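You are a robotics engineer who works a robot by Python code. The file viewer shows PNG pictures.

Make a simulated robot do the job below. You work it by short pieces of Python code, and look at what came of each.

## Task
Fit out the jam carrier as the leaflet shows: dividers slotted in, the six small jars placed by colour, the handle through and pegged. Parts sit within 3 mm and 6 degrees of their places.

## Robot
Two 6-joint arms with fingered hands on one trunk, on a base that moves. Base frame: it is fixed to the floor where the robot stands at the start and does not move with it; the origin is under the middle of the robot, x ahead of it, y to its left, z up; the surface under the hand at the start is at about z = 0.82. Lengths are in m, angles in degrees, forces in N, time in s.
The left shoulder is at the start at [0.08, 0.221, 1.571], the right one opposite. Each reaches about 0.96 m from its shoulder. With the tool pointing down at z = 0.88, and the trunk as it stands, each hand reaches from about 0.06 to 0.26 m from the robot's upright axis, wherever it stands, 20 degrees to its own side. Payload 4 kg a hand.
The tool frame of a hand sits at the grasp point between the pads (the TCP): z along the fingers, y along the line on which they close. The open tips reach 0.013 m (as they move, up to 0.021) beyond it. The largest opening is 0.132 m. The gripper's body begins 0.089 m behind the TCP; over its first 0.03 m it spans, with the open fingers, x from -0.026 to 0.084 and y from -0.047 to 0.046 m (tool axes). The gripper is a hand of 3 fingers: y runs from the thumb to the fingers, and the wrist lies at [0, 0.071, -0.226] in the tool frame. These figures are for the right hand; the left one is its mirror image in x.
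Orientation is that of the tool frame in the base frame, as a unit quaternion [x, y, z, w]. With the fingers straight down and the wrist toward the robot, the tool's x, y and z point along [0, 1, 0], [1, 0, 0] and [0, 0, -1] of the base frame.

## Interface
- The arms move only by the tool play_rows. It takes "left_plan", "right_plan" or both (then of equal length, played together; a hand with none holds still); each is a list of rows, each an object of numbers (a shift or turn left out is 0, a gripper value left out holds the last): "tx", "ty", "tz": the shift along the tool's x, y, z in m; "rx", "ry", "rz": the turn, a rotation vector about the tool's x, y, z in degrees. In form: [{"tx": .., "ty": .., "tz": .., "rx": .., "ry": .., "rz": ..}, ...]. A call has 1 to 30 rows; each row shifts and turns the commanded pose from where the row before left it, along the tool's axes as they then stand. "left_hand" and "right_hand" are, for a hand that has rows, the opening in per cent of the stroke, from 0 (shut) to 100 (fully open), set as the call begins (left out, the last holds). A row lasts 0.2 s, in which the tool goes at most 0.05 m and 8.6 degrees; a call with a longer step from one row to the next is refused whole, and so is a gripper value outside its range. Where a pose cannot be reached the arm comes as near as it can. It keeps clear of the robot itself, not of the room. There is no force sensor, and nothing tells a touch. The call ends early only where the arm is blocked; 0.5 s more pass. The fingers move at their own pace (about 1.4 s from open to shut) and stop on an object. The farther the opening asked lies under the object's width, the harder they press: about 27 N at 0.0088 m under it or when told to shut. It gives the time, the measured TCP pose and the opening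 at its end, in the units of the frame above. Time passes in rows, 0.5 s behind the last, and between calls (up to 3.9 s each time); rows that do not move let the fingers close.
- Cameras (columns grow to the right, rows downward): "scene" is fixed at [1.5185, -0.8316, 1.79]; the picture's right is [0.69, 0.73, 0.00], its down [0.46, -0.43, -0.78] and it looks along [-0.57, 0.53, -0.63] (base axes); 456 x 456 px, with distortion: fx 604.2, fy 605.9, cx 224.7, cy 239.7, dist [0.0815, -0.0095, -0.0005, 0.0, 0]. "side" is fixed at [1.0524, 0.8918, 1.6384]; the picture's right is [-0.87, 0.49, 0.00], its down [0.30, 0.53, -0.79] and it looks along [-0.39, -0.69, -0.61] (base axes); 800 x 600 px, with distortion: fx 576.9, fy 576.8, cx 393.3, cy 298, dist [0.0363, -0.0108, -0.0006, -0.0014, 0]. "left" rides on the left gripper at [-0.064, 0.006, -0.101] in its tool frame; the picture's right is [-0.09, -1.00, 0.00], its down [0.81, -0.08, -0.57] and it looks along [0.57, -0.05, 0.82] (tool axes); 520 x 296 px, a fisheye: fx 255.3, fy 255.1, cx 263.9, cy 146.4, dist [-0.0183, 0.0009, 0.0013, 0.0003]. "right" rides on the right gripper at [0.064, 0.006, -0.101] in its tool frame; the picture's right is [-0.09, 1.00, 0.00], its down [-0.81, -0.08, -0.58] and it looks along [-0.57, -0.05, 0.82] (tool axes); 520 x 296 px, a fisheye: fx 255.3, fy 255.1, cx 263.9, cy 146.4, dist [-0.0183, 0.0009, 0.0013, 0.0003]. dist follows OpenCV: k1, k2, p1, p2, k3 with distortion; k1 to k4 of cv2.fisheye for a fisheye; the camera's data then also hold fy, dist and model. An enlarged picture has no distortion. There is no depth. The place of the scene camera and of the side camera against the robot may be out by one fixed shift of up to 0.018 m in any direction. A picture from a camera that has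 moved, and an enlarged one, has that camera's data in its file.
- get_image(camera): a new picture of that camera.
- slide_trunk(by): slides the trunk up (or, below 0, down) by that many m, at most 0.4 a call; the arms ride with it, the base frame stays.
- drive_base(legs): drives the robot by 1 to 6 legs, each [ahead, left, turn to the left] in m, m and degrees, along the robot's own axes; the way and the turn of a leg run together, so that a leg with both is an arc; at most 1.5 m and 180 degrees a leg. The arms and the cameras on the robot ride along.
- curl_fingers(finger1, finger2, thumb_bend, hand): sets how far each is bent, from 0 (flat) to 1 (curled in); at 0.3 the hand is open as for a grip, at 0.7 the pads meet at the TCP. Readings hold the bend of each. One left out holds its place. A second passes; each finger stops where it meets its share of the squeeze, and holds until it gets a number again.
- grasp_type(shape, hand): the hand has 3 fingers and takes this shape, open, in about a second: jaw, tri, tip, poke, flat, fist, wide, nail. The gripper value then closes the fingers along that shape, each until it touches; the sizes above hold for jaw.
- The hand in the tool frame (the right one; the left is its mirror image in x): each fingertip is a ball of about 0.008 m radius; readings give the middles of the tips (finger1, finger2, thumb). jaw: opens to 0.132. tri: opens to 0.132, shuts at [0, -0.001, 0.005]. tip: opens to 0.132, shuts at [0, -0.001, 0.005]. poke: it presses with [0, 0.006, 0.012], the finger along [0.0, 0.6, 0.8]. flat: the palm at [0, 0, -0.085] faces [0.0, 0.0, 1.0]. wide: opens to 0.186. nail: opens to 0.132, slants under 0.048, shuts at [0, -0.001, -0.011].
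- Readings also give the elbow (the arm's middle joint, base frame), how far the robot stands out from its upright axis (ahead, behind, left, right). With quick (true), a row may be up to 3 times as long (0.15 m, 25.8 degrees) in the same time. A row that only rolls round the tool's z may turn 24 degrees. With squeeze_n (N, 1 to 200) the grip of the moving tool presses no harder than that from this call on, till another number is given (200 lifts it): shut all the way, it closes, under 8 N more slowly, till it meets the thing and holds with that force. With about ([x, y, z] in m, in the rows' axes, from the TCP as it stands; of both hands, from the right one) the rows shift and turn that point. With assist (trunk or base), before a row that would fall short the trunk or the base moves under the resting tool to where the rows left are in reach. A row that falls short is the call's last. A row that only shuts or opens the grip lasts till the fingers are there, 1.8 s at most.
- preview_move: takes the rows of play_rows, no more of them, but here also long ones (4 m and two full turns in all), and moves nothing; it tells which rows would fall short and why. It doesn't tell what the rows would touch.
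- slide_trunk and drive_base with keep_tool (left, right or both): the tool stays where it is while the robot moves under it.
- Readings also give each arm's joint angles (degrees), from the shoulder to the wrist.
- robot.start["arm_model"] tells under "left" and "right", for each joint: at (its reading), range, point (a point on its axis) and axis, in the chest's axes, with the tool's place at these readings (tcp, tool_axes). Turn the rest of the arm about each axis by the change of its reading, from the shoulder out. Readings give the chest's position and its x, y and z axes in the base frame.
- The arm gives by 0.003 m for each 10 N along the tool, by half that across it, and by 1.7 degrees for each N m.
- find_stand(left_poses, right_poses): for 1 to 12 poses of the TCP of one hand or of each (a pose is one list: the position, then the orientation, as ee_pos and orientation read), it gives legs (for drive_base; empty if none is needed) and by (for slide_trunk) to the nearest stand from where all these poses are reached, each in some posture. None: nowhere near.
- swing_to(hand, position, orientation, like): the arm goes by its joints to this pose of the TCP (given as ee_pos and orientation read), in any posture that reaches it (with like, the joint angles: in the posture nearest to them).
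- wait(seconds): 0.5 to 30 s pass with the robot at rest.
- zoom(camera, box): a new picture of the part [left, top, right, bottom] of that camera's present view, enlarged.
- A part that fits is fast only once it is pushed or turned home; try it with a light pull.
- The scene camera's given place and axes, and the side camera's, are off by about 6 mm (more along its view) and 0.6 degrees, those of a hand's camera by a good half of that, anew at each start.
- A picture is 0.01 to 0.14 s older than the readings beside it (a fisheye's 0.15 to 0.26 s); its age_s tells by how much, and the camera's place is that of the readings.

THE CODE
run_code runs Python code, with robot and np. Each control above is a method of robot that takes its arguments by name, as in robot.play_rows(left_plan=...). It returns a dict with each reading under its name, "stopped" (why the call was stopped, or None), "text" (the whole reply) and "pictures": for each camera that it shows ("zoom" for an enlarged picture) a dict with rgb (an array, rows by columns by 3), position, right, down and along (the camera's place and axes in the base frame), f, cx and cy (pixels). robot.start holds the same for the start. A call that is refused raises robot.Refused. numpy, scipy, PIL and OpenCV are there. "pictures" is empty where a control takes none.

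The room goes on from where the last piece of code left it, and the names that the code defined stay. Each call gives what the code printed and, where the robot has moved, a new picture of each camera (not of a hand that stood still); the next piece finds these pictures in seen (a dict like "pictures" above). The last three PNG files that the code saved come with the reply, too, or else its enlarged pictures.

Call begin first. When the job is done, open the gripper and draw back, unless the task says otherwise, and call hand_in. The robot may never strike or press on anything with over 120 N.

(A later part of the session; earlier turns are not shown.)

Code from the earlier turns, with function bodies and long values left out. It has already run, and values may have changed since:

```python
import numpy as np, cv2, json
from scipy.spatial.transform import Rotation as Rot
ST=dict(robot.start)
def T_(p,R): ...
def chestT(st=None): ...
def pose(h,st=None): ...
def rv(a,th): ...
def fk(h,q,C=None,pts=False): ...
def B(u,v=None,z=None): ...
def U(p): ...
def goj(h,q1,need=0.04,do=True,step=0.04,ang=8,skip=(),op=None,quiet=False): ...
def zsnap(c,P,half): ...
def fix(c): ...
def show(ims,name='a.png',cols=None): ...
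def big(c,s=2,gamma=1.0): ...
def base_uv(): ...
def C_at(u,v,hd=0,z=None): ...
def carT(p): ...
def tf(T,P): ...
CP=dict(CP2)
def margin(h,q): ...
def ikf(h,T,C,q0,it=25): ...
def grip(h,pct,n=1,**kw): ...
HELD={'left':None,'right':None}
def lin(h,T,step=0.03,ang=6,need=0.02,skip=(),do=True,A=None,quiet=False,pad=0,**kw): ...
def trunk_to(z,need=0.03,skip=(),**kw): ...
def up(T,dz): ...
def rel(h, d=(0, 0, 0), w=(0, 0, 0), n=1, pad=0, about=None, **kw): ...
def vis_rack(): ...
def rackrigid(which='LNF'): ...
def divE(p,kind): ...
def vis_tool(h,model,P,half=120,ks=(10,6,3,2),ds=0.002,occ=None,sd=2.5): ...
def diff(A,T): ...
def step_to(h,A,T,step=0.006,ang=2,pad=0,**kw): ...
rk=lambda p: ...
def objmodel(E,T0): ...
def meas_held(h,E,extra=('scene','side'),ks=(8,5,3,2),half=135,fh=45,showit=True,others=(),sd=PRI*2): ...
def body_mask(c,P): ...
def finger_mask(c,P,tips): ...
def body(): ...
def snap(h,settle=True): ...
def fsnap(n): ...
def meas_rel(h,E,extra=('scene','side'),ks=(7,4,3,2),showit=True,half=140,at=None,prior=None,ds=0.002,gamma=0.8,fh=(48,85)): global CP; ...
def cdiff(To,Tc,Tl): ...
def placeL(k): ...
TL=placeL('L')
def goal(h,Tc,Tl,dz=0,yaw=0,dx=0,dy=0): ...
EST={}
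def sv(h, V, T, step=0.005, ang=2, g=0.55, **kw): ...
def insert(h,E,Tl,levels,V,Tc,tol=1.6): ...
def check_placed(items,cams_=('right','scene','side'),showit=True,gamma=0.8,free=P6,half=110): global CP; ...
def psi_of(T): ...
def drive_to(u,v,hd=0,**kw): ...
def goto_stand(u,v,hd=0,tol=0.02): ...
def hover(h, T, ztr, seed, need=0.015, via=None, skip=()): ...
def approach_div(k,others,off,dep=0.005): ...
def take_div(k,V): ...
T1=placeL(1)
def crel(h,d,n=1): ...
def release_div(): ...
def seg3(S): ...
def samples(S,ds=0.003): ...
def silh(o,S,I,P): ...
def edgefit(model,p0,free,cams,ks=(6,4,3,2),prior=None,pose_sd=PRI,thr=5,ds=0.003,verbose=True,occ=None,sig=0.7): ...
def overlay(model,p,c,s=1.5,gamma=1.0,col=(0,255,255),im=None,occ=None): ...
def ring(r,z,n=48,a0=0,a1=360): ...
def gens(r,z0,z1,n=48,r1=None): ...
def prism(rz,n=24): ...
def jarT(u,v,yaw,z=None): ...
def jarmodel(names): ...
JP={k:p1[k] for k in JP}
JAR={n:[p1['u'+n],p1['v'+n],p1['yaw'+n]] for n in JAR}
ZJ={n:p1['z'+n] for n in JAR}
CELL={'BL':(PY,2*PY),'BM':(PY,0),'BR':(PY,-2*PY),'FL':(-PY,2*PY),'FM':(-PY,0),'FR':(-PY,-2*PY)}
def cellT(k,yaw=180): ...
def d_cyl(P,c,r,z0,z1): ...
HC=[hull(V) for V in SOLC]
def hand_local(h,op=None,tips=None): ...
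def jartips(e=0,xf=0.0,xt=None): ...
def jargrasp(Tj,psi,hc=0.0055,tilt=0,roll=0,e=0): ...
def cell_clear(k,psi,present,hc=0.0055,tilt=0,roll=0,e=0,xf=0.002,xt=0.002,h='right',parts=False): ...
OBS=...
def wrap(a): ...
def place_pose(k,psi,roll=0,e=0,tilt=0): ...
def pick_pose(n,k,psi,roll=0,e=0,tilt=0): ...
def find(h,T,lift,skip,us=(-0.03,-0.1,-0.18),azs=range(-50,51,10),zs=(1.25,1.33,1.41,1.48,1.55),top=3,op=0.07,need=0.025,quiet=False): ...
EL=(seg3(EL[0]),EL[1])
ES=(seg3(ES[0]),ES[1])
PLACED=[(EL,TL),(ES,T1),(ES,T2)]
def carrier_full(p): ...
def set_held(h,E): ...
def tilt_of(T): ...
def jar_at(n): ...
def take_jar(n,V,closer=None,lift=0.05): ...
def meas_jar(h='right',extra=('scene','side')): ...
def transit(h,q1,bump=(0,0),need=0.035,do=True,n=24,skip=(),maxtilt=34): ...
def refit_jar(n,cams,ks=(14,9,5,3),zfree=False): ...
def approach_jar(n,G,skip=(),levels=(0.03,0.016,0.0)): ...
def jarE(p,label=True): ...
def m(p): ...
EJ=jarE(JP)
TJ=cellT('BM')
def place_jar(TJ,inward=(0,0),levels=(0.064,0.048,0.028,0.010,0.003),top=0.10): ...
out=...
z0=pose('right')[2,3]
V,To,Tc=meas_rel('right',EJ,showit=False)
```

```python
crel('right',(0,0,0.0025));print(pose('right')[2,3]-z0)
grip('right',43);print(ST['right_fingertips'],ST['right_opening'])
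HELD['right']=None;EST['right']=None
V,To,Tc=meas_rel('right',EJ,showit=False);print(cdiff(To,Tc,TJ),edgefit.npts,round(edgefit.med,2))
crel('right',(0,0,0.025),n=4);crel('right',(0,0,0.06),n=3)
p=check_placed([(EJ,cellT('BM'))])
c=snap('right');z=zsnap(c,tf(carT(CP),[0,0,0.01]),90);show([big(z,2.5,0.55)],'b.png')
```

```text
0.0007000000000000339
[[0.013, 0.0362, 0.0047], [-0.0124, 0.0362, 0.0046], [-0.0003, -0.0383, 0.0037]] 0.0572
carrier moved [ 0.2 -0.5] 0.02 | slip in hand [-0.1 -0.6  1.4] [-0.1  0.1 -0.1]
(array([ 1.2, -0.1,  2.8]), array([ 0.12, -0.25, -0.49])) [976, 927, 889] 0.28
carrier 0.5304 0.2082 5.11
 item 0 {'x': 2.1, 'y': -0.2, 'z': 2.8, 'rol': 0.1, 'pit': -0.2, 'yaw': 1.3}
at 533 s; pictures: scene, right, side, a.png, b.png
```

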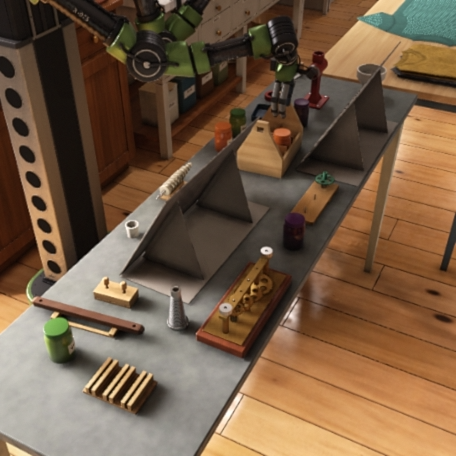

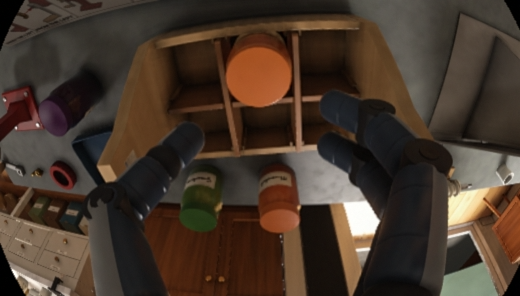

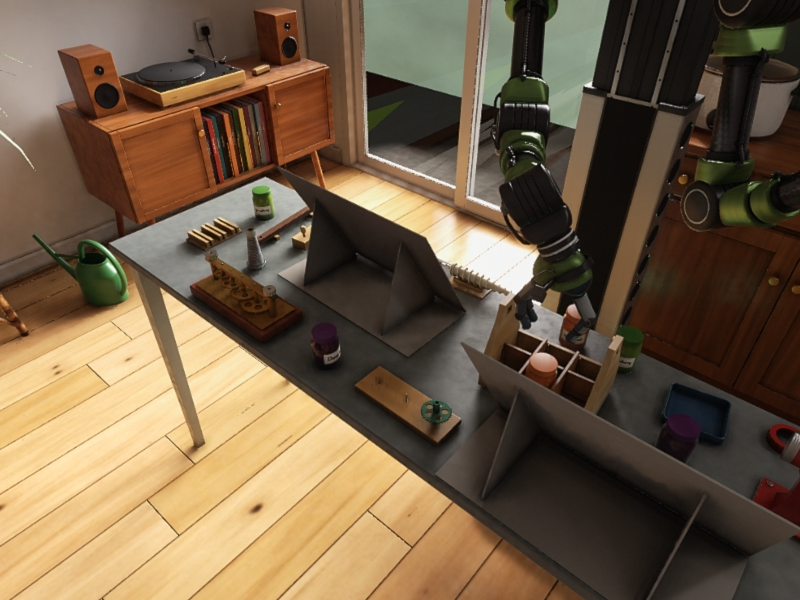

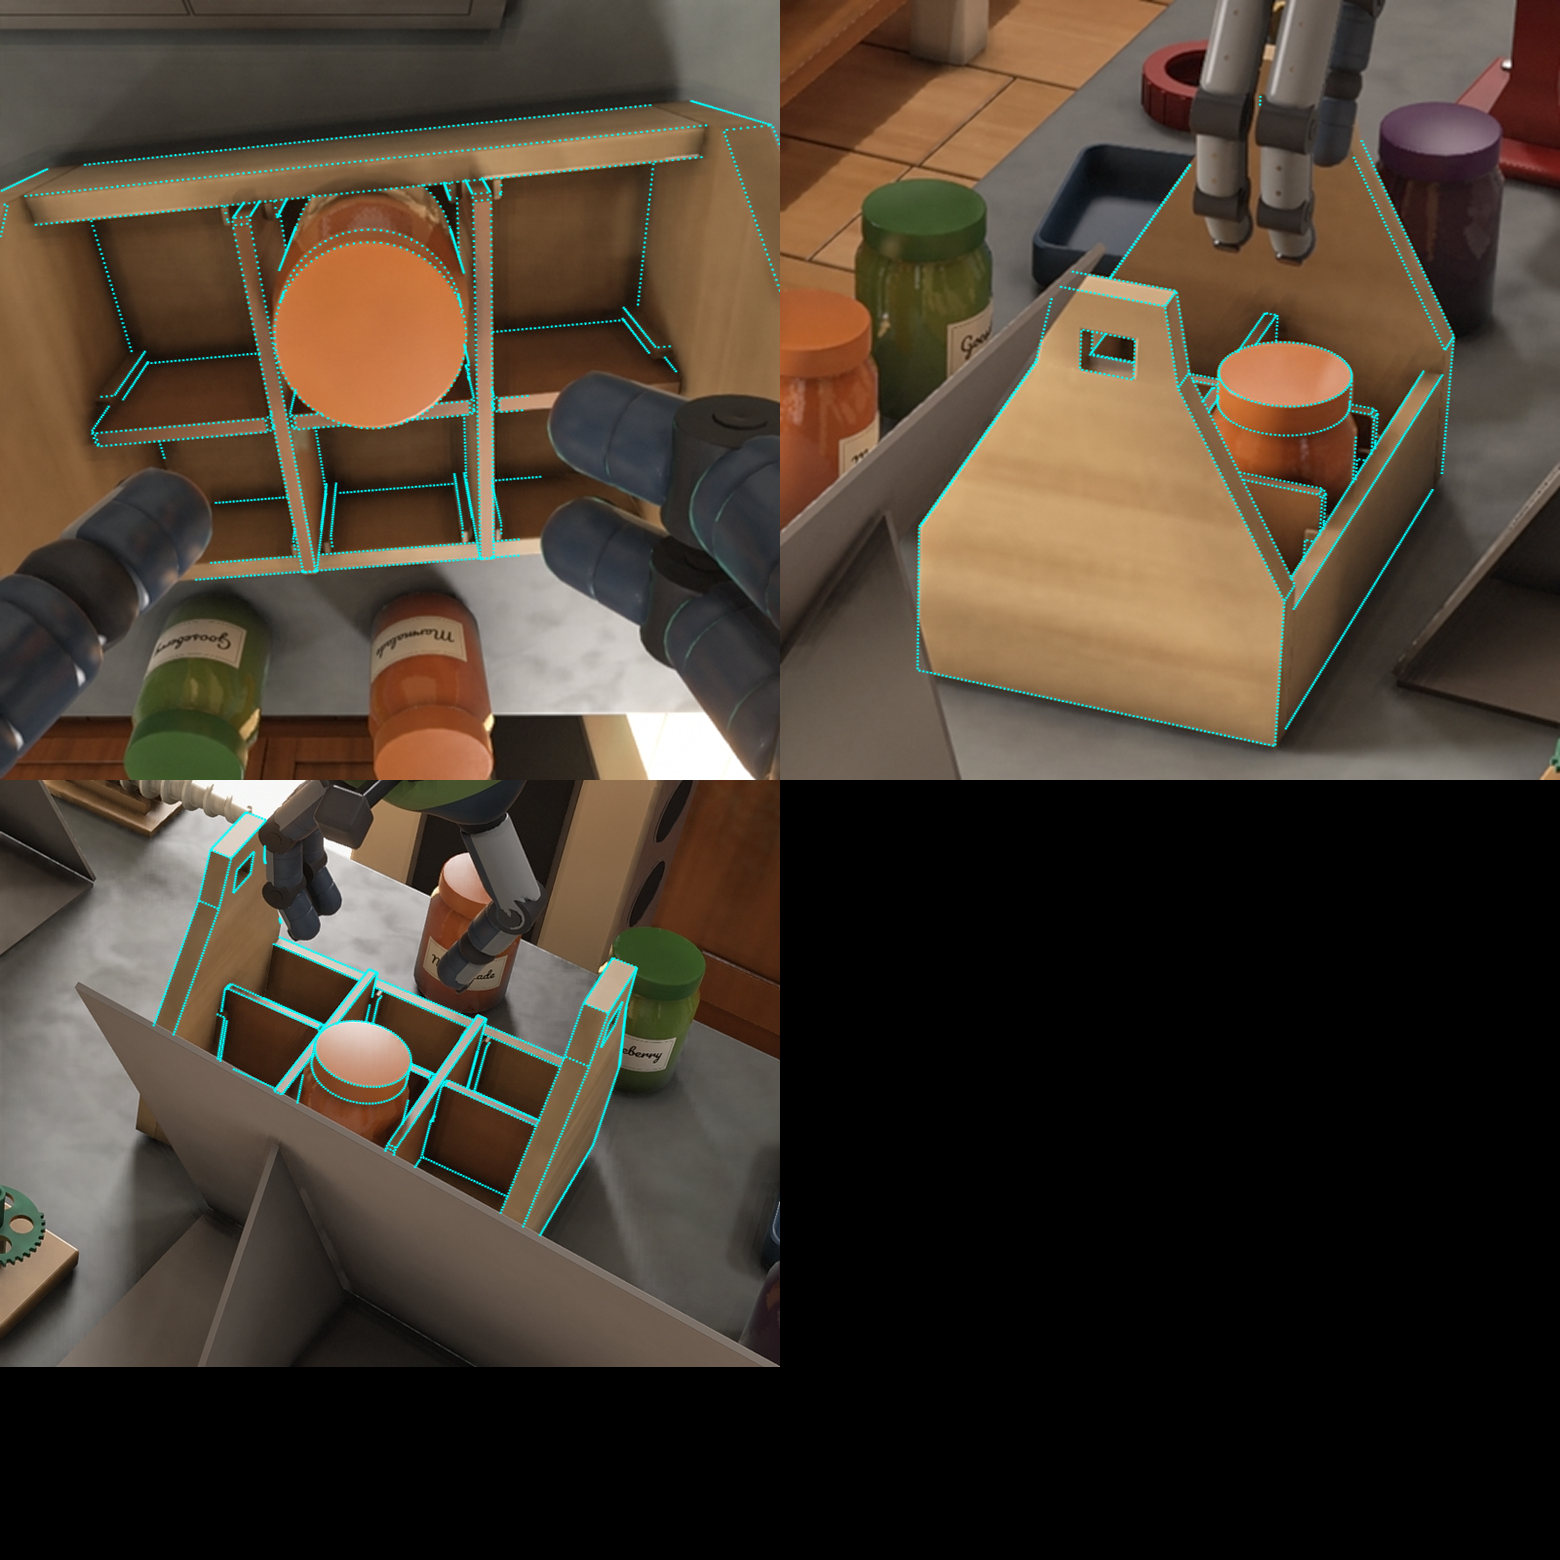

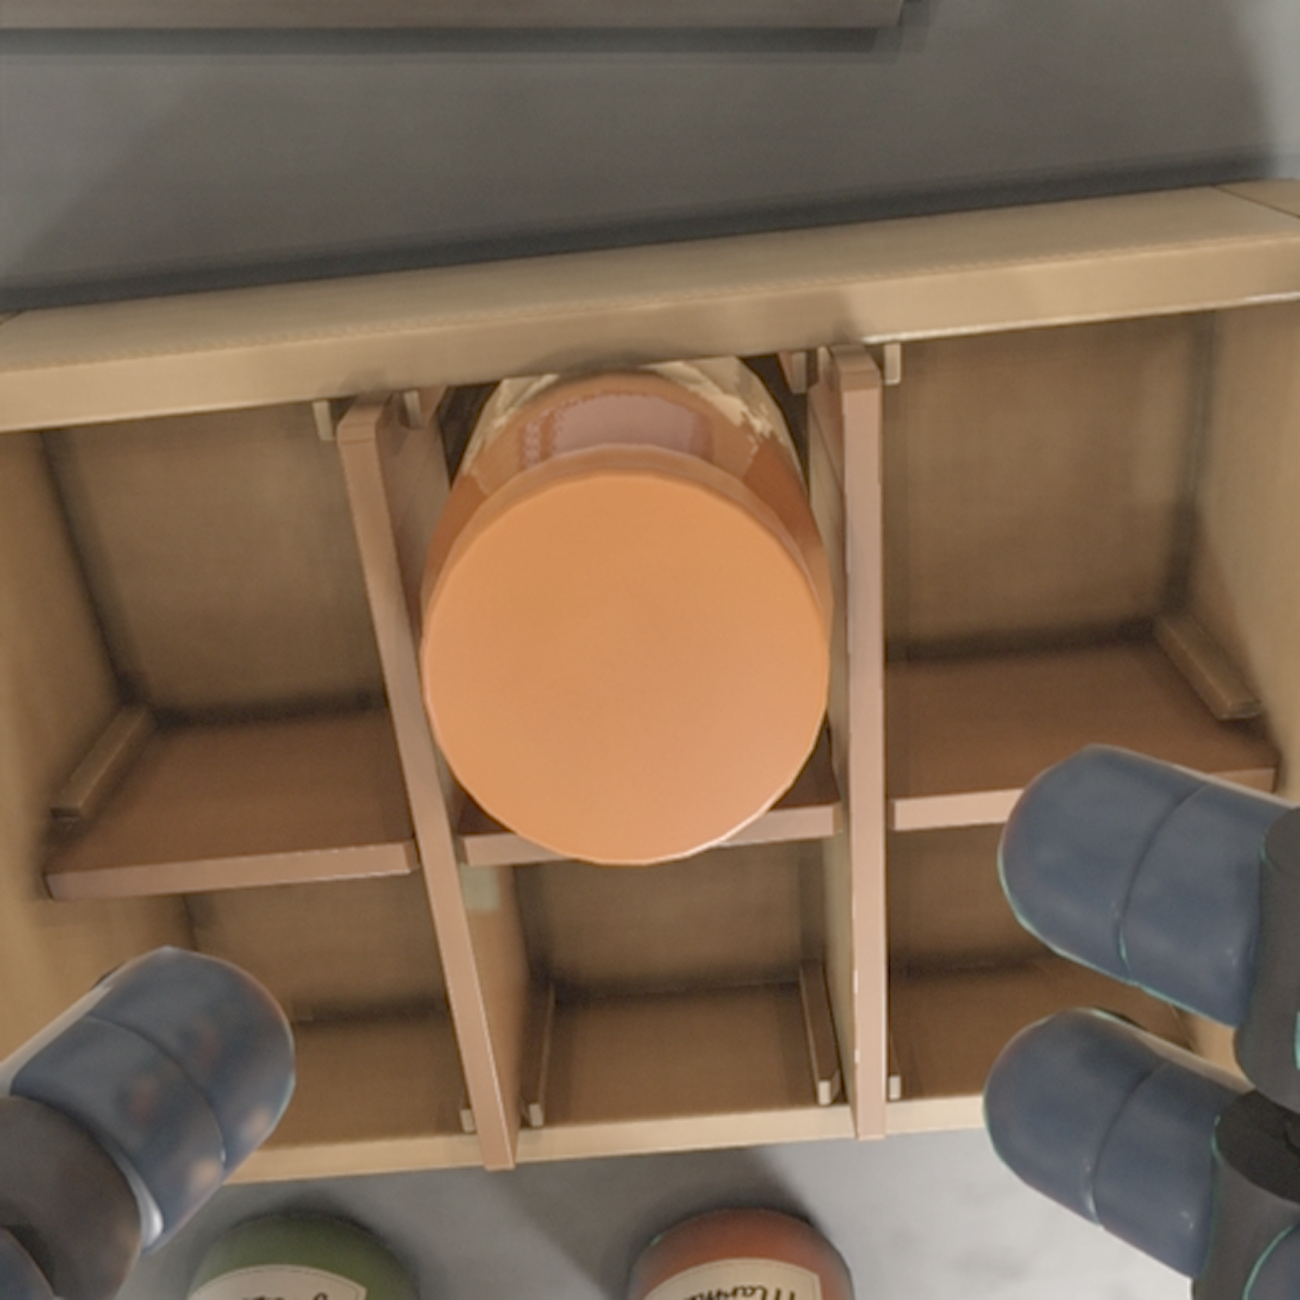

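```python
JZ=0.0028
def cellT(k,yaw=180): return T_([*CELL[k],CP['tf']+JZ],rv([0,0,1],np.radians(yaw)))
def cell_clear(k,psi,present,hc=0.0055,tilt=0,roll=0,e=0,xf=0.002,xt=0.002,h='right',parts=False):
    T=jargrasp(cellT(k),psi,hc,tilt,roll,e);Lp,Lr,nf=hand_local(h,tips=jartips(e,xf,xt));P=tf(T,Lp)
    dw=min(((P@E[:,:3].T+E[:,3]).max(1)-Lr).min() for E in HC)
    dj=min([9]+[min((d_cyl(P,CELL[n],0.024,0,0.087+JZ)-Lr).min(),(d_cyl(P,CELL[n],0.027,0,0.068+JZ)-Lr).min()) for n in present])
    return (round(dw*1e3,1),round(dj*1e3,1)) if parts else min(dw,dj)
N=cellT('BM');N[0,3]+=0.002;PLACED.append((EJ,N))
print(ST['right_joint angles'],base_uv(),ST['chest position'],{k:np.round(v,3).tolist() for k,v in OBS.items()})
for k,pres in (('BL',['BM']),('BR',['BM','BL'])):
    for psi in range(150,215,10): print(k,psi,cell_clear(k,psi,pres,parts=True,xf=0.005,xt=0.005),cell_clear(k,psi,pres,parts=True,xf=0.0,xt=0.0))
G=pick_pose('gR','BL',190);print(psi_of(G));find('right',G,0.11,('gR',))
print();find('right',place_pose('BL',190),0.19,('carrier',))
```

```text
[-32.9, 42.9, 0.0, 59.5, 35.0, -83.2, 119.8] [-0.0343  0.0232  0.    ] [-0.0388, 0.0119, 1.4317] {'table': [[0.315, -0.96, 0.76], [0.83, 0.87, 0.823]], 'auger': [[0.32, -0.22, 0.8], [0.4, 0.0, 0.88]], 'cup': [[0.35, -0.37, 0.8], [0.41, -0.3, 0.86]], 'carrier': [[0.452, 0.1, 0.8], [0.61, 0.32, 0.99]], 'mill': [[0.48, 0.545, 0.8], [0.56, 0.69, 1.03]], 'tray': [[0.36, 0.385, 0.8], [0.48, 0.51, 0.85]], 'millparts': [[0.34, 0.55, 0.8], [0.42, 0.87, 0.89]], 'funnel': [[0.6, 0.68, 0.8], [0.74, 0.83, 0.95]], 'gears': [[0.67, -0.56, 0.8], [0.8, -0.26, 0.93]], 'gearboard': [[0.69, -0.05, 0.8], [0.8, 0.18, 0.88]], 'cone': [[0.6, -0.56, 0.8], [0.67, -0.49, 0.935]], 'rack': [[0.55, -0.76, 0.8], [0.69, -0.66, 0.85]], 'handle': [[0.32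, -0.635, 0.8], [0.59, -0.57, 0.85]], 'pegs': [[0.41, -0.55, 0.8], [0.52, -0.48, 0.875]], 'cabinet': [[-1.3, -2.0, 0.0], [-0.65, 2.0, 2.0]], 'oL': [[0.353, 0.162, 0.8], [0.407, 0.216, 0.903]], 'gL': [[0.352, 0.265, 0.8], [0.406, 0.319, 0.903]], 'pL': [[0.506, 0.419, 0.8], [0.56, 0.473, 0.903]], 'pM': [[0.725, -0.178, 0.8], [0.779, -0.124, 0.903]], 'gR': [[0.44, -0.723, 0.8], [0.494, -0.669, 0.903]]}
BL 150 (np.float64(-14.5), np.float64(21.9)) (np.float64(-14.6), np.float64(21.5))
BL 160 (np.float64(-9.8), np.float64(28.0)) (np.float64(-9.4), np.float64(26.9))
BL 170 (np.float64(-1.6), np.float64(33.9)) (np.float64(-1.2), np.float64(31.3))
BL 180 (np.float64(7.1), np.float64(28.7)) (np.float64(7.1), np.float64(26.2))
BL 190 (np.float64(9.9), np.float64(22.8)) (np.float64(9.9), np.float64(21.0))
BL 200 (np.float64(6.4), np.float64(17.0)) (np.float64(7.3), np.float64(15.9))
BL 210 (np.float64(1.1), np.float64(10.7)) (np.float64(2.2), np.float64(10.5))
BR 150 (np.float64(1.1), np.float64(10.7)) (np.float64(2.2), np.float64(10.5))
BR 160 (np.float64(6.4), np.float64(17.0)) (np.float64(7.3), np.float64(15.9))
BR 170 (np.float64(9.9), np.float64(22.8)) (np.float64(9.9), np.float64(21.0))
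BR 180 (np.float64(7.1), np.float64(28.7)) (np.float64(7.1), np.float64(26.2))
BR 190 (np.float64(-1.6), np.float64(33.9)) (np.float64(-1.2), np.float64(31.3))
BR 200 (np.float64(-9.8), np.float64(28.0)) (np.float64(-9.4), np.float64(26.9))
BR 210 (np.float64(-14.5), np.float64(21.9)) (np.float64(-14.6), np.float64(21.5))
51.01109774039365
   m17 -0.03 0.02 1.41 [ 43  48   0  38 -40 -84 -91] [  43   47    0   57  -40  -98 -103] 0.042 handle
   m16 -0.03 -0.13 1.55 [ 32  32   0  42 -40 -82 -75] [ 32  28   0  69 -40 -99 -89] 0.042 handle
   m10 -0.1 -0.07 1.41 [ 33  48   0  38 -40 -91 -83] [  33   47    0   57  -41 -105  -95] 0.042 handle

   m31 -0.03 0.79 1.55 [ 35  28   0  51  36 -57 116] [ 35  28   0  84  30 -84 134] 0.061 stand2
   m29 -0.1 0.7 1.55 [ 24  34   0  42  33 -48 124] [ 24  31   0  78  25 -78 143] 0.061 stand2
   m27 -0.03 0.68 1.55 [ 24  17   0  67  30 -56 130] [ 24  20   0  96  24 -84 145] 0.061 stand2
at 533 s; pictures: none, as the robot has not moved
```

```python
ok=trunk_to(1.585,need=0.0,skip=('carrier',))
print(pose('right')[2,3])
ok=ok and lin('right',up(pose('right'),max(0.0,1.22-pose('right')[2,3])),skip=('carrier',))
ok=ok and goto_stand(-0.03,-0.13)
print(ok,base_uv())
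grip('right',54)
G=pick_pose('gR','BL',190)
q,e=ikf('right',up(G,0.11),C_at(*base_uv(),1.50),[32,28,0,69,-40,-99,-89]);print(np.round(q),e,margin('right',q),np.round(ikf('right',G,C_at(*base_uv(),1.50),q)[0]))
print(goj('right',q,do=False))
```

```text
trunk 1.583 clear 0.127
1.1447
lin rows 3 margin 23 clear 0.200 ('stand2', np.int64(7)) [-33.  46.   0.  67.  35. -92. 126.]
  err mm/deg (array([-3. ,  1.2, -0.5]), array([-0.01, -0.11,  0.  ]))
drive clear (np.float64(0.1304983379573062), 'stand1', np.int64(7), 'right', np.float64(1.0))
base [-0.0334 -0.1283 -0.3   ]
True [-0.0334 -0.1283 -0.3   ]
[  32.   28.    0.   76.  -41. -105.  -94.] 8.925183713619809e-05 9.762423732059176 [ 32.  29.   0.  57. -40. -91. -82.]
rows 32 clear (np.float64(0.0816691552307983), 'stand1', np.int64(63))
True
at 540 s; pictures: scene, right, left, side
```

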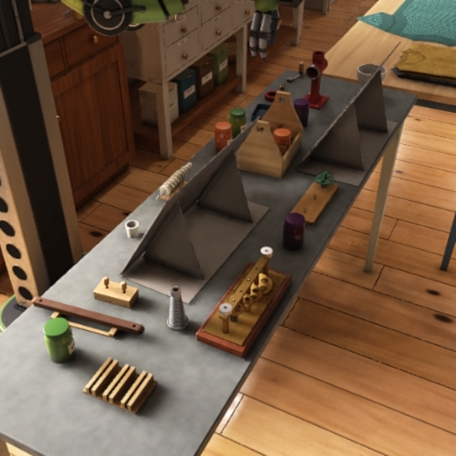

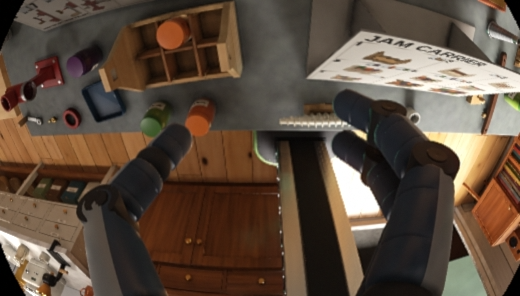

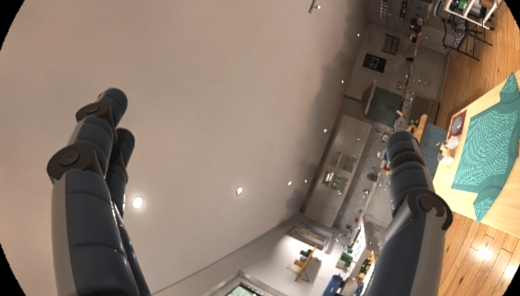

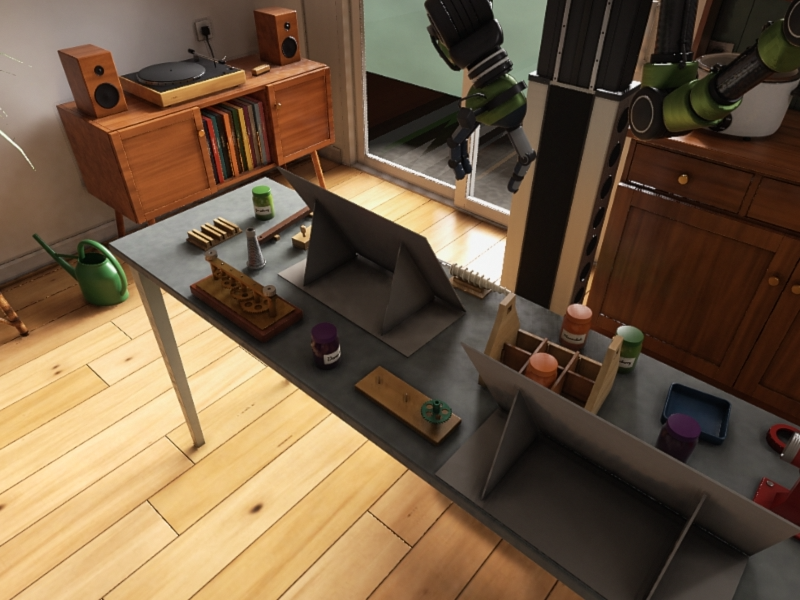

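```python
qv,e=ikf('right',up(G,0.28),chestT(),q);print(np.round(qv),e,margin('right',qv))
ok=transit('right',qv,bump=(-5,-10),maxtilt=50)
if ok:
    ok=hover('right',up(G,0.11),1.52,q)
if ok:
    P=tf(jarT(*JAR['gR'],ZJ['gR']),[0,0,0.045])
    cams=[fix(zsnap(snap('right'),P,90)),fix(zsnap(fsnap('scene'),P,38)),fix(zsnap(fsnap('side'),P,40))]
    show(refit_jar('gR',cams),cols=3)
    # also keep a look at handle and pegs
    c=snap('right');HV=[(c,[zsnap(c,B(0.46,-0.6,0.845),140),zsnap(c,B(0.465,-0.515,0.86),50)])]
```

```text
[  32.   32.    0.   85.  -45. -115. -103.] 2.413708789290305e-07 0.3530047365828892
transit rows 45 clear 0.001 stand1 max tilt 31
at 540 s; pictures: none, as the robot has not moved
```

```python
q0=np.array(ST['right_joint angles']);qv=np.array([32,28,0,85,-41,-105,-94.])
print([np.round(U(fk('right',q0+(qv-q0)*t,chestT())[:3,3]),2).tolist() for t in np.linspace(0,1,7)])
ok=goj('right',qv,need=0.07)
if ok:
    ok=hover('right',up(G,0.11),1.52,q)
if ok:
    P=tf(jarT(*JAR['gR'],ZJ['gR']),[0,0,0.045])
    cams=[fix(zsnap(snap('right'),P,90)),fix(zsnap(fsnap('scene'),P,38)),fix(zsnap(fsnap('side'),P,40))]
    show(refit_jar('gR',cams),cols=3)
    c=snap('right');HV=[(c,[zsnap(c,B(0.46,-0.6,0.845),140),zsnap(c,B(0.465,-0.515,0.86),50)])]
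```

```text
[[0.56, 0.06, 1.22], [0.69, -0.09, 1.21], [0.75, -0.24, 1.22], [0.77, -0.38, 1.22], [0.73, -0.51, 1.2], [0.63, -0.62, 1.17], [0.49, -0.71, 1.14]]
rows 32 clear (np.float64(0.11304664509122717), 'stand1', np.int64(28))
right [32.0, 28.0, 0.0, 85.2, -40.9, -105.2, -94.3] [ 0.4909 -0.7111  1.142 ]
hover q [  32.   28.    0.   73.  -41. -103.  -92.] 0.0
trunk 1.5198 clear 0.093
gR [ 0.4668 -0.6964 41.0594] moved mm [-0.5 -0.3] pts [131, 179, 195] 0.47
at 551 s; pictures: scene, right, left, side, a.png
```

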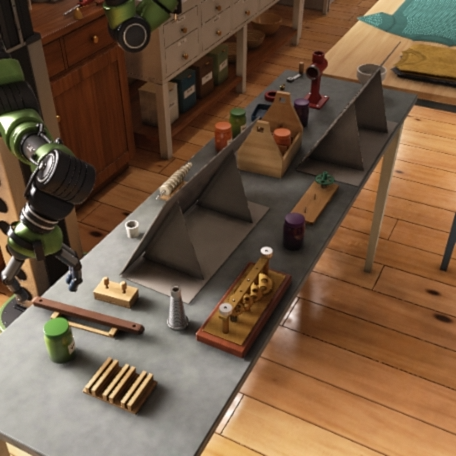

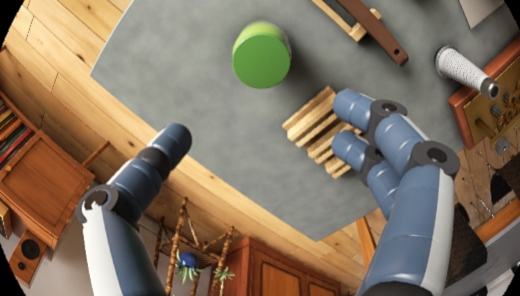

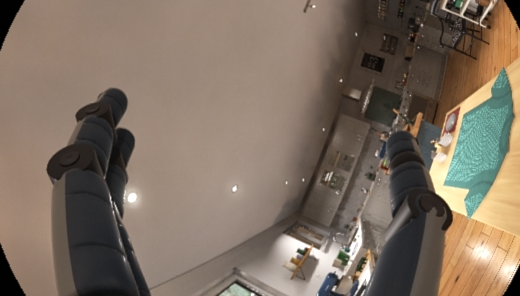

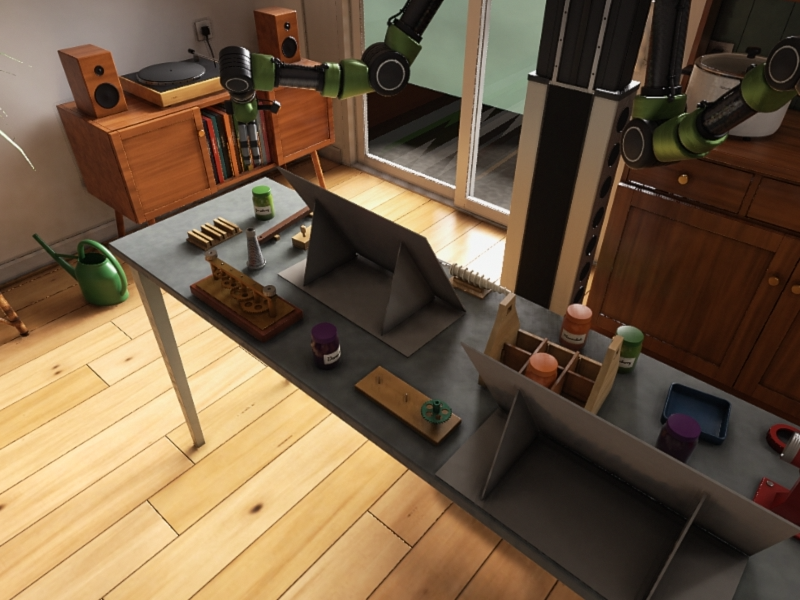

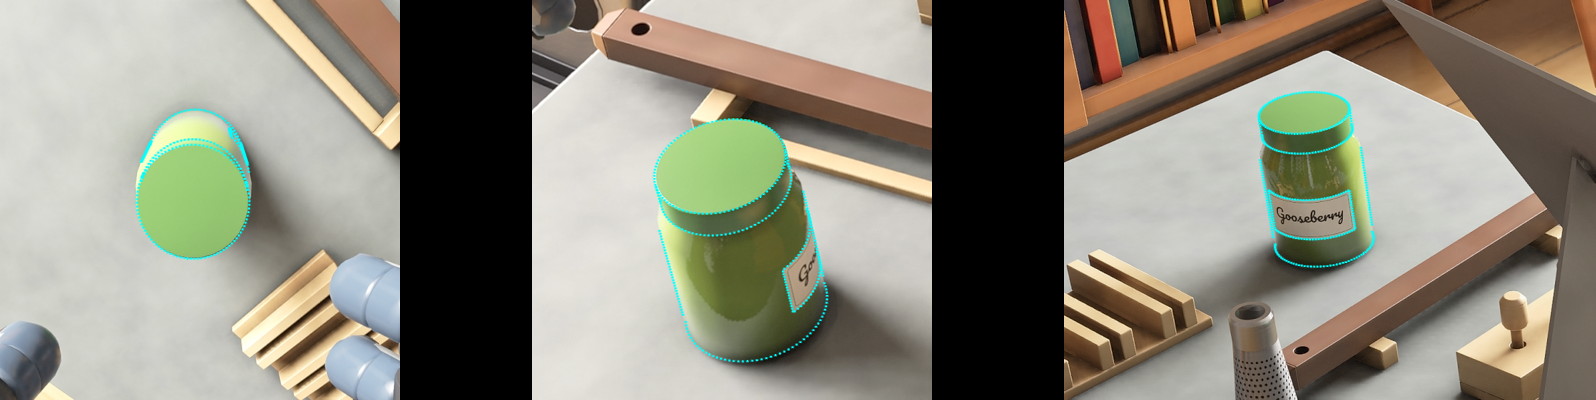

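```python
G=pick_pose('gR','BL',190)
V=approach_jar('gR',G,skip=('handle',))
```

```text
(array([-0.3, -0.1, 51.8]), array([-0.07, -0.04,  0.2 ])) [165] 0.54
(array([ 0.2, -0. , 29.6]), array([-0.09,  0.1 , -0.37])) [166] 0.62
(array([-0.3, -0.3, 15.9]), array([0.02, 0.21, 0.17])) [166] 0.59
(array([ 0.6, -0.1, -0.9]), array([ 0.39, -0.12,  0.12])) [166] 0.47
at 559 s; pictures: scene, right, side, a.png
```

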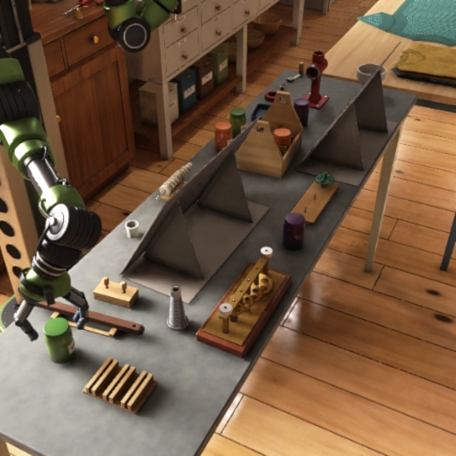

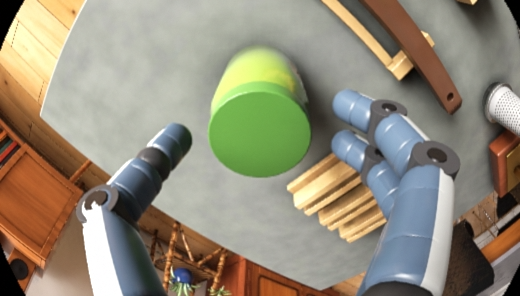

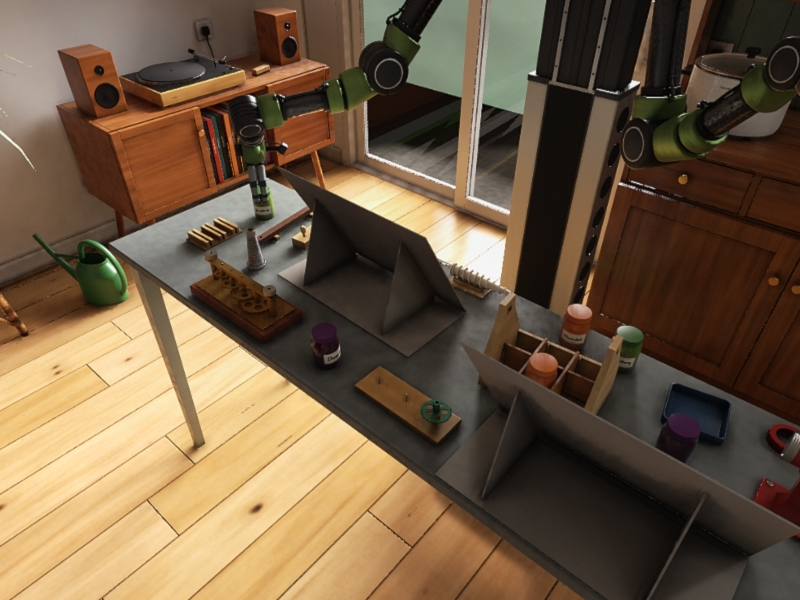

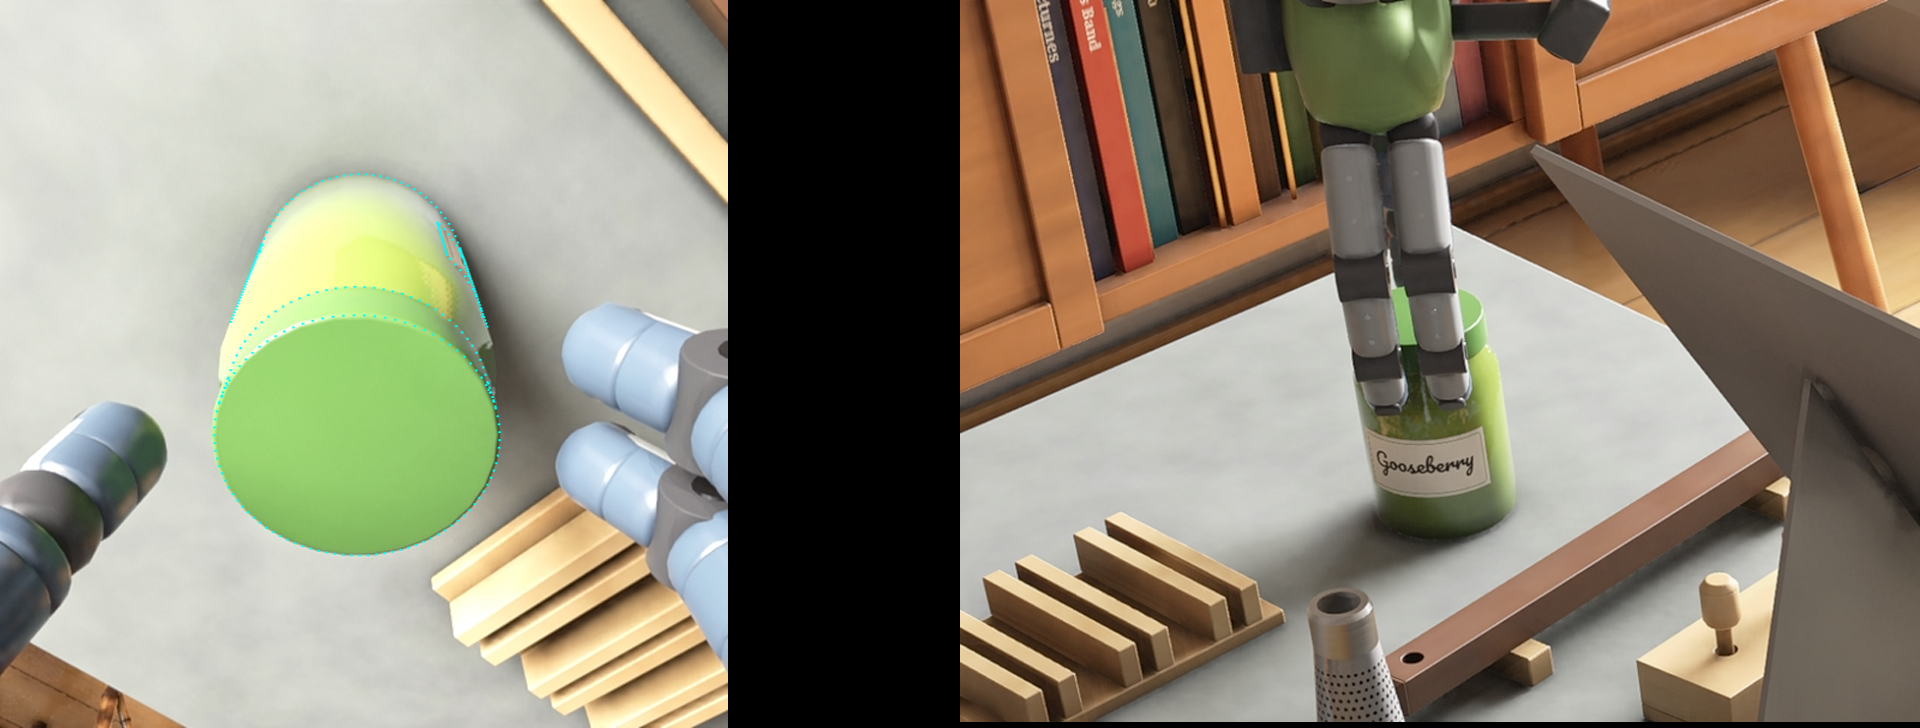

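```python
c=snap('right');HV.append((c,[zsnap(c,B(0.54,-0.59,0.845),70)]))
take_jar('gR',V)
```

```text
[[0.0126, 0.027, 0.0049], [-0.0119, 0.0266, 0.0043], [0.0002, -0.0301, 0.0036]] 0.0416 [0.59, 0.59, 0.56]
pts [132, 150, 134] med px 0.38 {'x': (-0.0001, 0.0008), 'y': (-0.0005, 0.0008), 'z': (0.0006, 0.0007), 'rol': (-0.4249, 0.111), 'pit': (0.5472, 0.1128), 'yaw': (-0.1458, 0.2423)}
lid centre in hand [ 0.8  0.2 -2.2] tilt 0.8
at 565 s; pictures: scene, right, side, a.png
```

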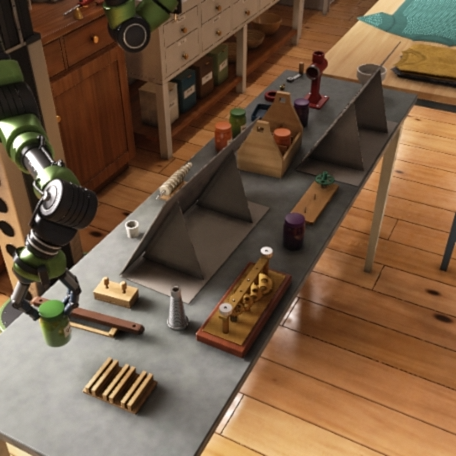

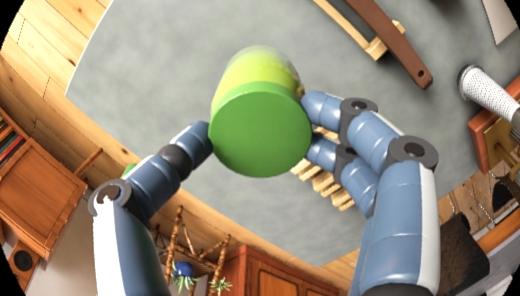

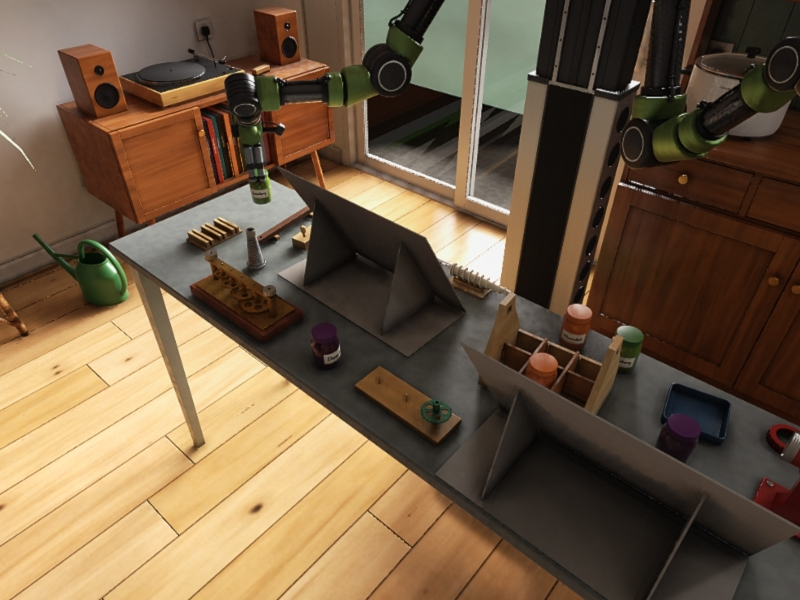

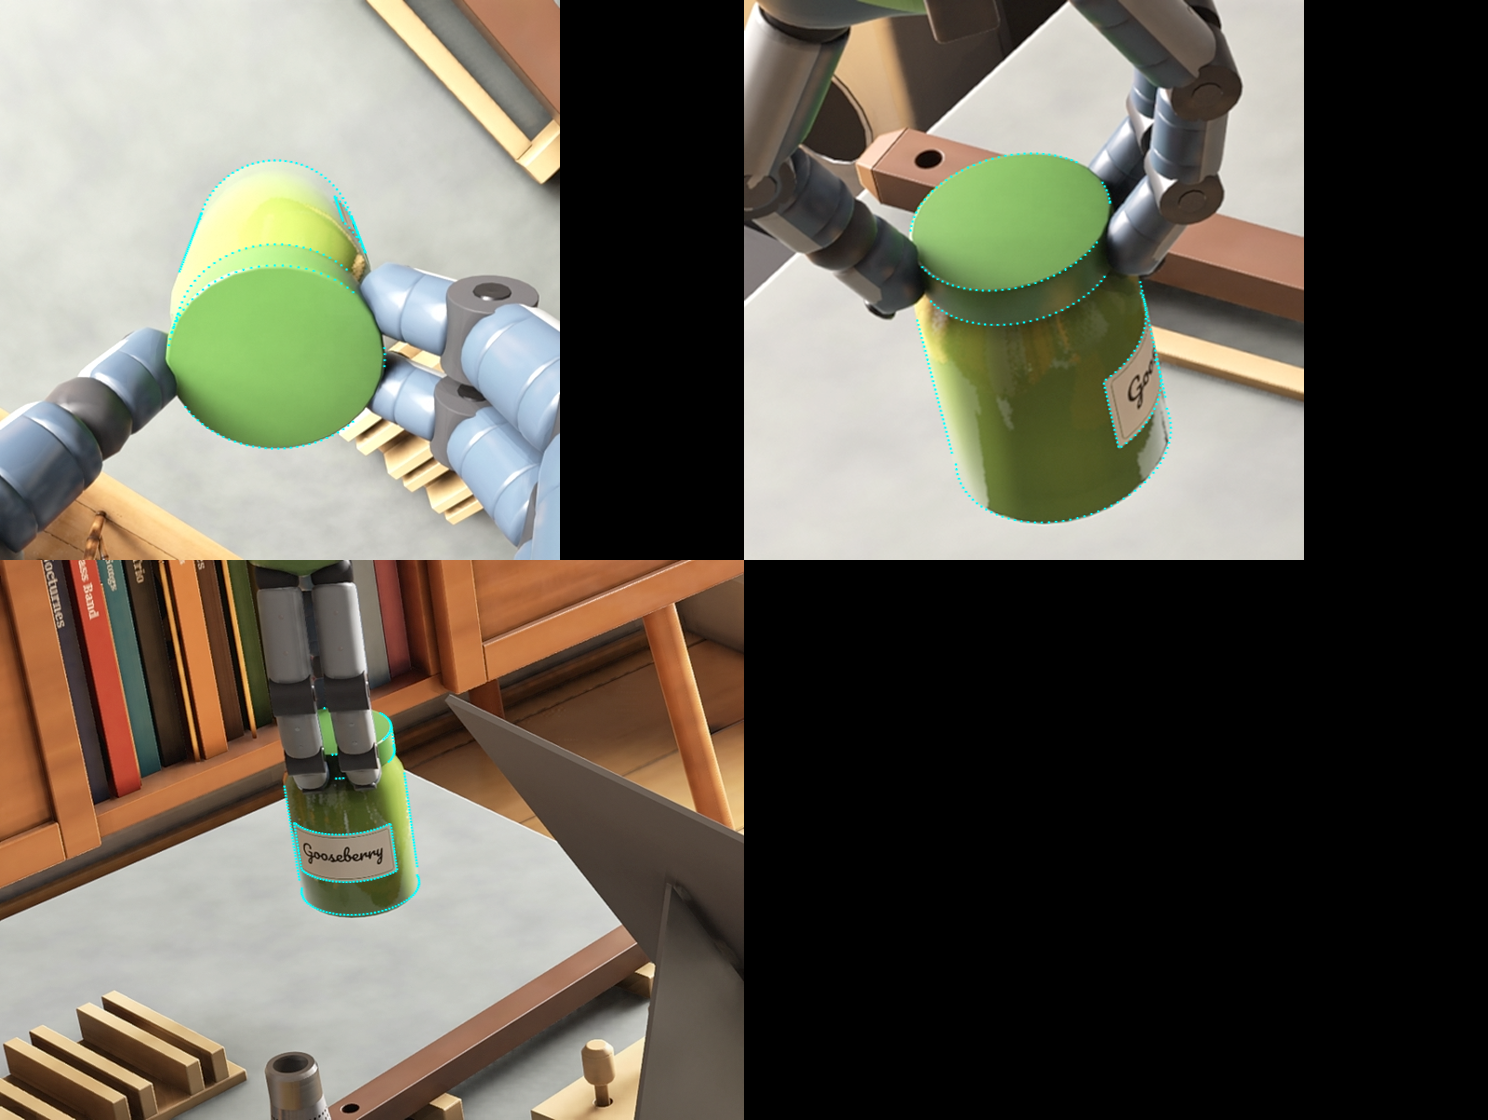

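```python
ok=trunk_to(1.585)
ok=ok and lin('right',up(pose('right'),0.08))
print(ST['right_joint angles'],pose('right')[2,3])
TJ=cellT('BL');TJ[0,3]+=0.0005
Gp=goal('right',carT(CP),TJ,0)
res=find('right',Gp,0.19,('carrier',),zs=(1.33,1.41,1.48),top=4)
```

```text
trunk 1.5846 clear 0.046
lin rows 3 margin 9 clear 0.112 ('handle', np.int64(149)) [  32.   27.    0.   78.  -41. -106.  -95.]
  err mm/deg (array([-2. ,  1.1, -0.9]), array([-0.16, -0.04, -0.  ]))
[32.0, 27.2, 0.0, 77.6, -41.1, -105.5, -94.6] 1.0924
at 567 s; pictures: scene, right, left, side
```

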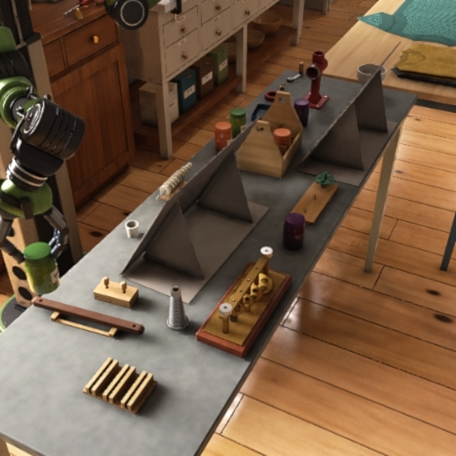

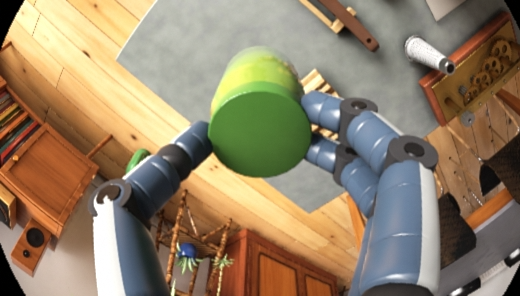

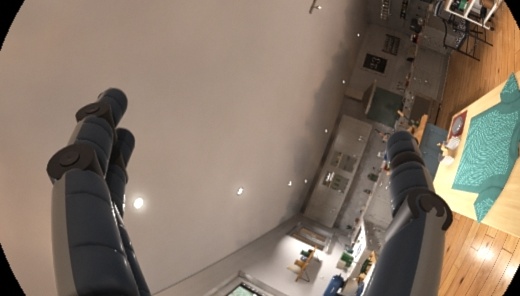

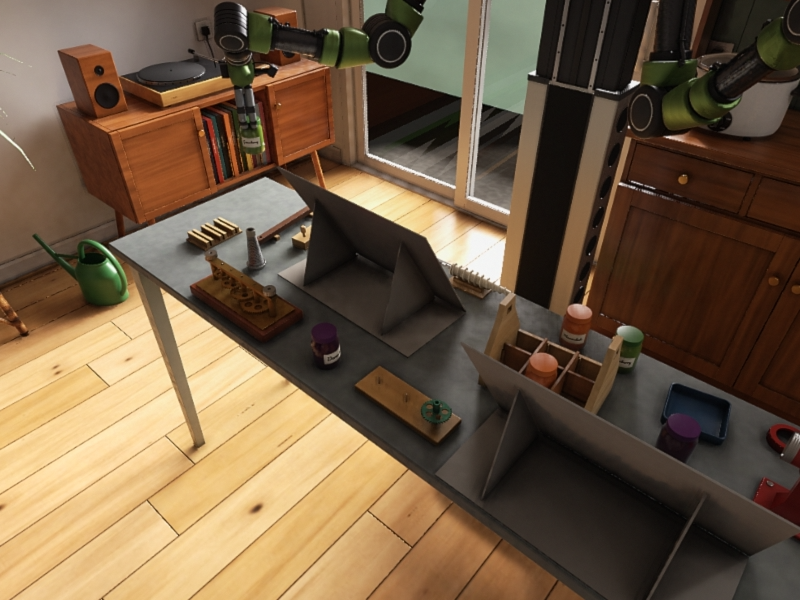

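```python
res=find('right',Gp,0.19,('carrier','table'),zs=(1.33,1.41,1.48),top=6)
print(Rot.from_matrix(Gp[:3,:3]).as_euler('xyz',True),psi_of(Gp))
```

```text
m27 -0.18 0.73 1.41 [ 23  48   0  40  27 -58 133] [ 23  52   0  63  23 -84 145] 0.047 stand2
   m26 -0.1 0.7 1.48 [ 24  29   0  61  26 -61 134] [ 24  34   0  85  23 -87 146] 0.047 stand2
   m23 -0.18 0.73 1.33 [ 23  47   0  54  24 -71 140] [ 23  59   0  65  23 -91 149] 0.047 stand2
   m23 -0.1 0.83 1.41 [ 34  41   0  52  30 -69 125] [ 34  48   0  72  28 -92 139] 0.047 stand2
   m22 -0.1 0.83 1.48 [ 34  45   0  34  35 -56 116] [ 34  44   0  68  28 -84 135] 0.047 stand2
   m22 -0.03 0.79 1.48 [ 35  25   0  67  31 -68 124] [ 35  31   0  90  29 -93 139] 0.047 stand2
[178.9396  -0.4661 -55.1128] -164.62137799886315
at 567 s; pictures: none, as the robot has not moved
```

```python
q1,e=ikf('right',up(Gp,0.26),C_at(-0.1,0.70,0,1.48),[24,34,0,85,23,-87,146]);print(np.round(q1),e,margin('right',q1))
q1[0]+=10
ok=transit('right',q1,bump=(-10,-24))
if ok:
    q1[0]-=10
    ok=goj('right',q1)
print(U(pose('right')[:3,3]))
```

```text
[ 23.  39.   0.  89.  23. -96. 150.] 1.7431515725107314e-08 19.484261071900036
transit rows 48 clear -0.001 handle max tilt 12
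[ 0.4657 -0.6959  1.0924]
at 567 s; pictures: none, as the robot has not moved
```

```python
q1=np.array([33,39,0,89,23,-96,150.])
for b in [(-10,-24),(0,-24),(8,-28),(12,-34),(0,-12),(5,-18),(-5,-10),(16,-40)]:
    print(b,end=' ');transit('right',q1,bump=b,do=False)
```

```text
(-10, -24) transit rows 48 clear -0.002 handle max tilt 12
(0, -24) transit rows 48 clear 0.074 cone max tilt 21
(8, -28) transit rows 48 clear 0.133 cone max tilt 25
(12, -34) transit rows 48 clear 0.141 cone max tilt 23
(0, -12) transit rows 49 clear 0.137 stand1 max tilt 33
(5, -18) transit rows 48 clear 0.150 stand1 max tilt 32
(-5, -10) transit rows 48 clear 0.103 cone max tilt 30
(16, -40) transit rows 48 clear 0.147 rack max tilt 21
at 567 s; pictures: none, as the robot has not moved
```

```python
ok=transit('right',q1,bump=(12,-34))
if ok:
    q1[0]=23;ok=goj('right',q1)
print(U(pose('right')[:3,3]))
if ok:
    meas_jar(extra=('side',))
    ok=goto_stand(-0.1,0.70)
print(ok)
```

```text
transit rows 48 clear 0.141 cone max tilt 23
  at [32.9, 39.3, 0.0, 88.9, 22.5, -96.2, 150.1]
rows 3 clear (np.float64(0.12393420770290214), 'stand1', np.int64(123))
right [23.3, 39.0, 0.0, 89.2, 23.5, -96.3, 150.1] [ 0.6228 -0.5539  1.2692]
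[ 0.6228 -0.5539  1.2692]
pts [128, 133] med px 0.48 {'x': (0.0004, 0.0008), 'y': (-0.0007, 0.0008), 'z': (-0.0001, 0.0008), 'rol': (-0.6637, 0.1231), 'pit': (-1.4616, 0.1263), 'yaw': (0.2622, 0.5257)}
lid centre in hand [ 1.3 -1.  -2.3] tilt 2.7
drive clear (np.float64(0.10125805665693945), 'stand1', np.int64(107), 'right', np.float64(0.5897435897435898))
base [-0.102   0.6881 -0.6   ]
True
at 584 s; pictures: scene, right, left, side, a.png
```

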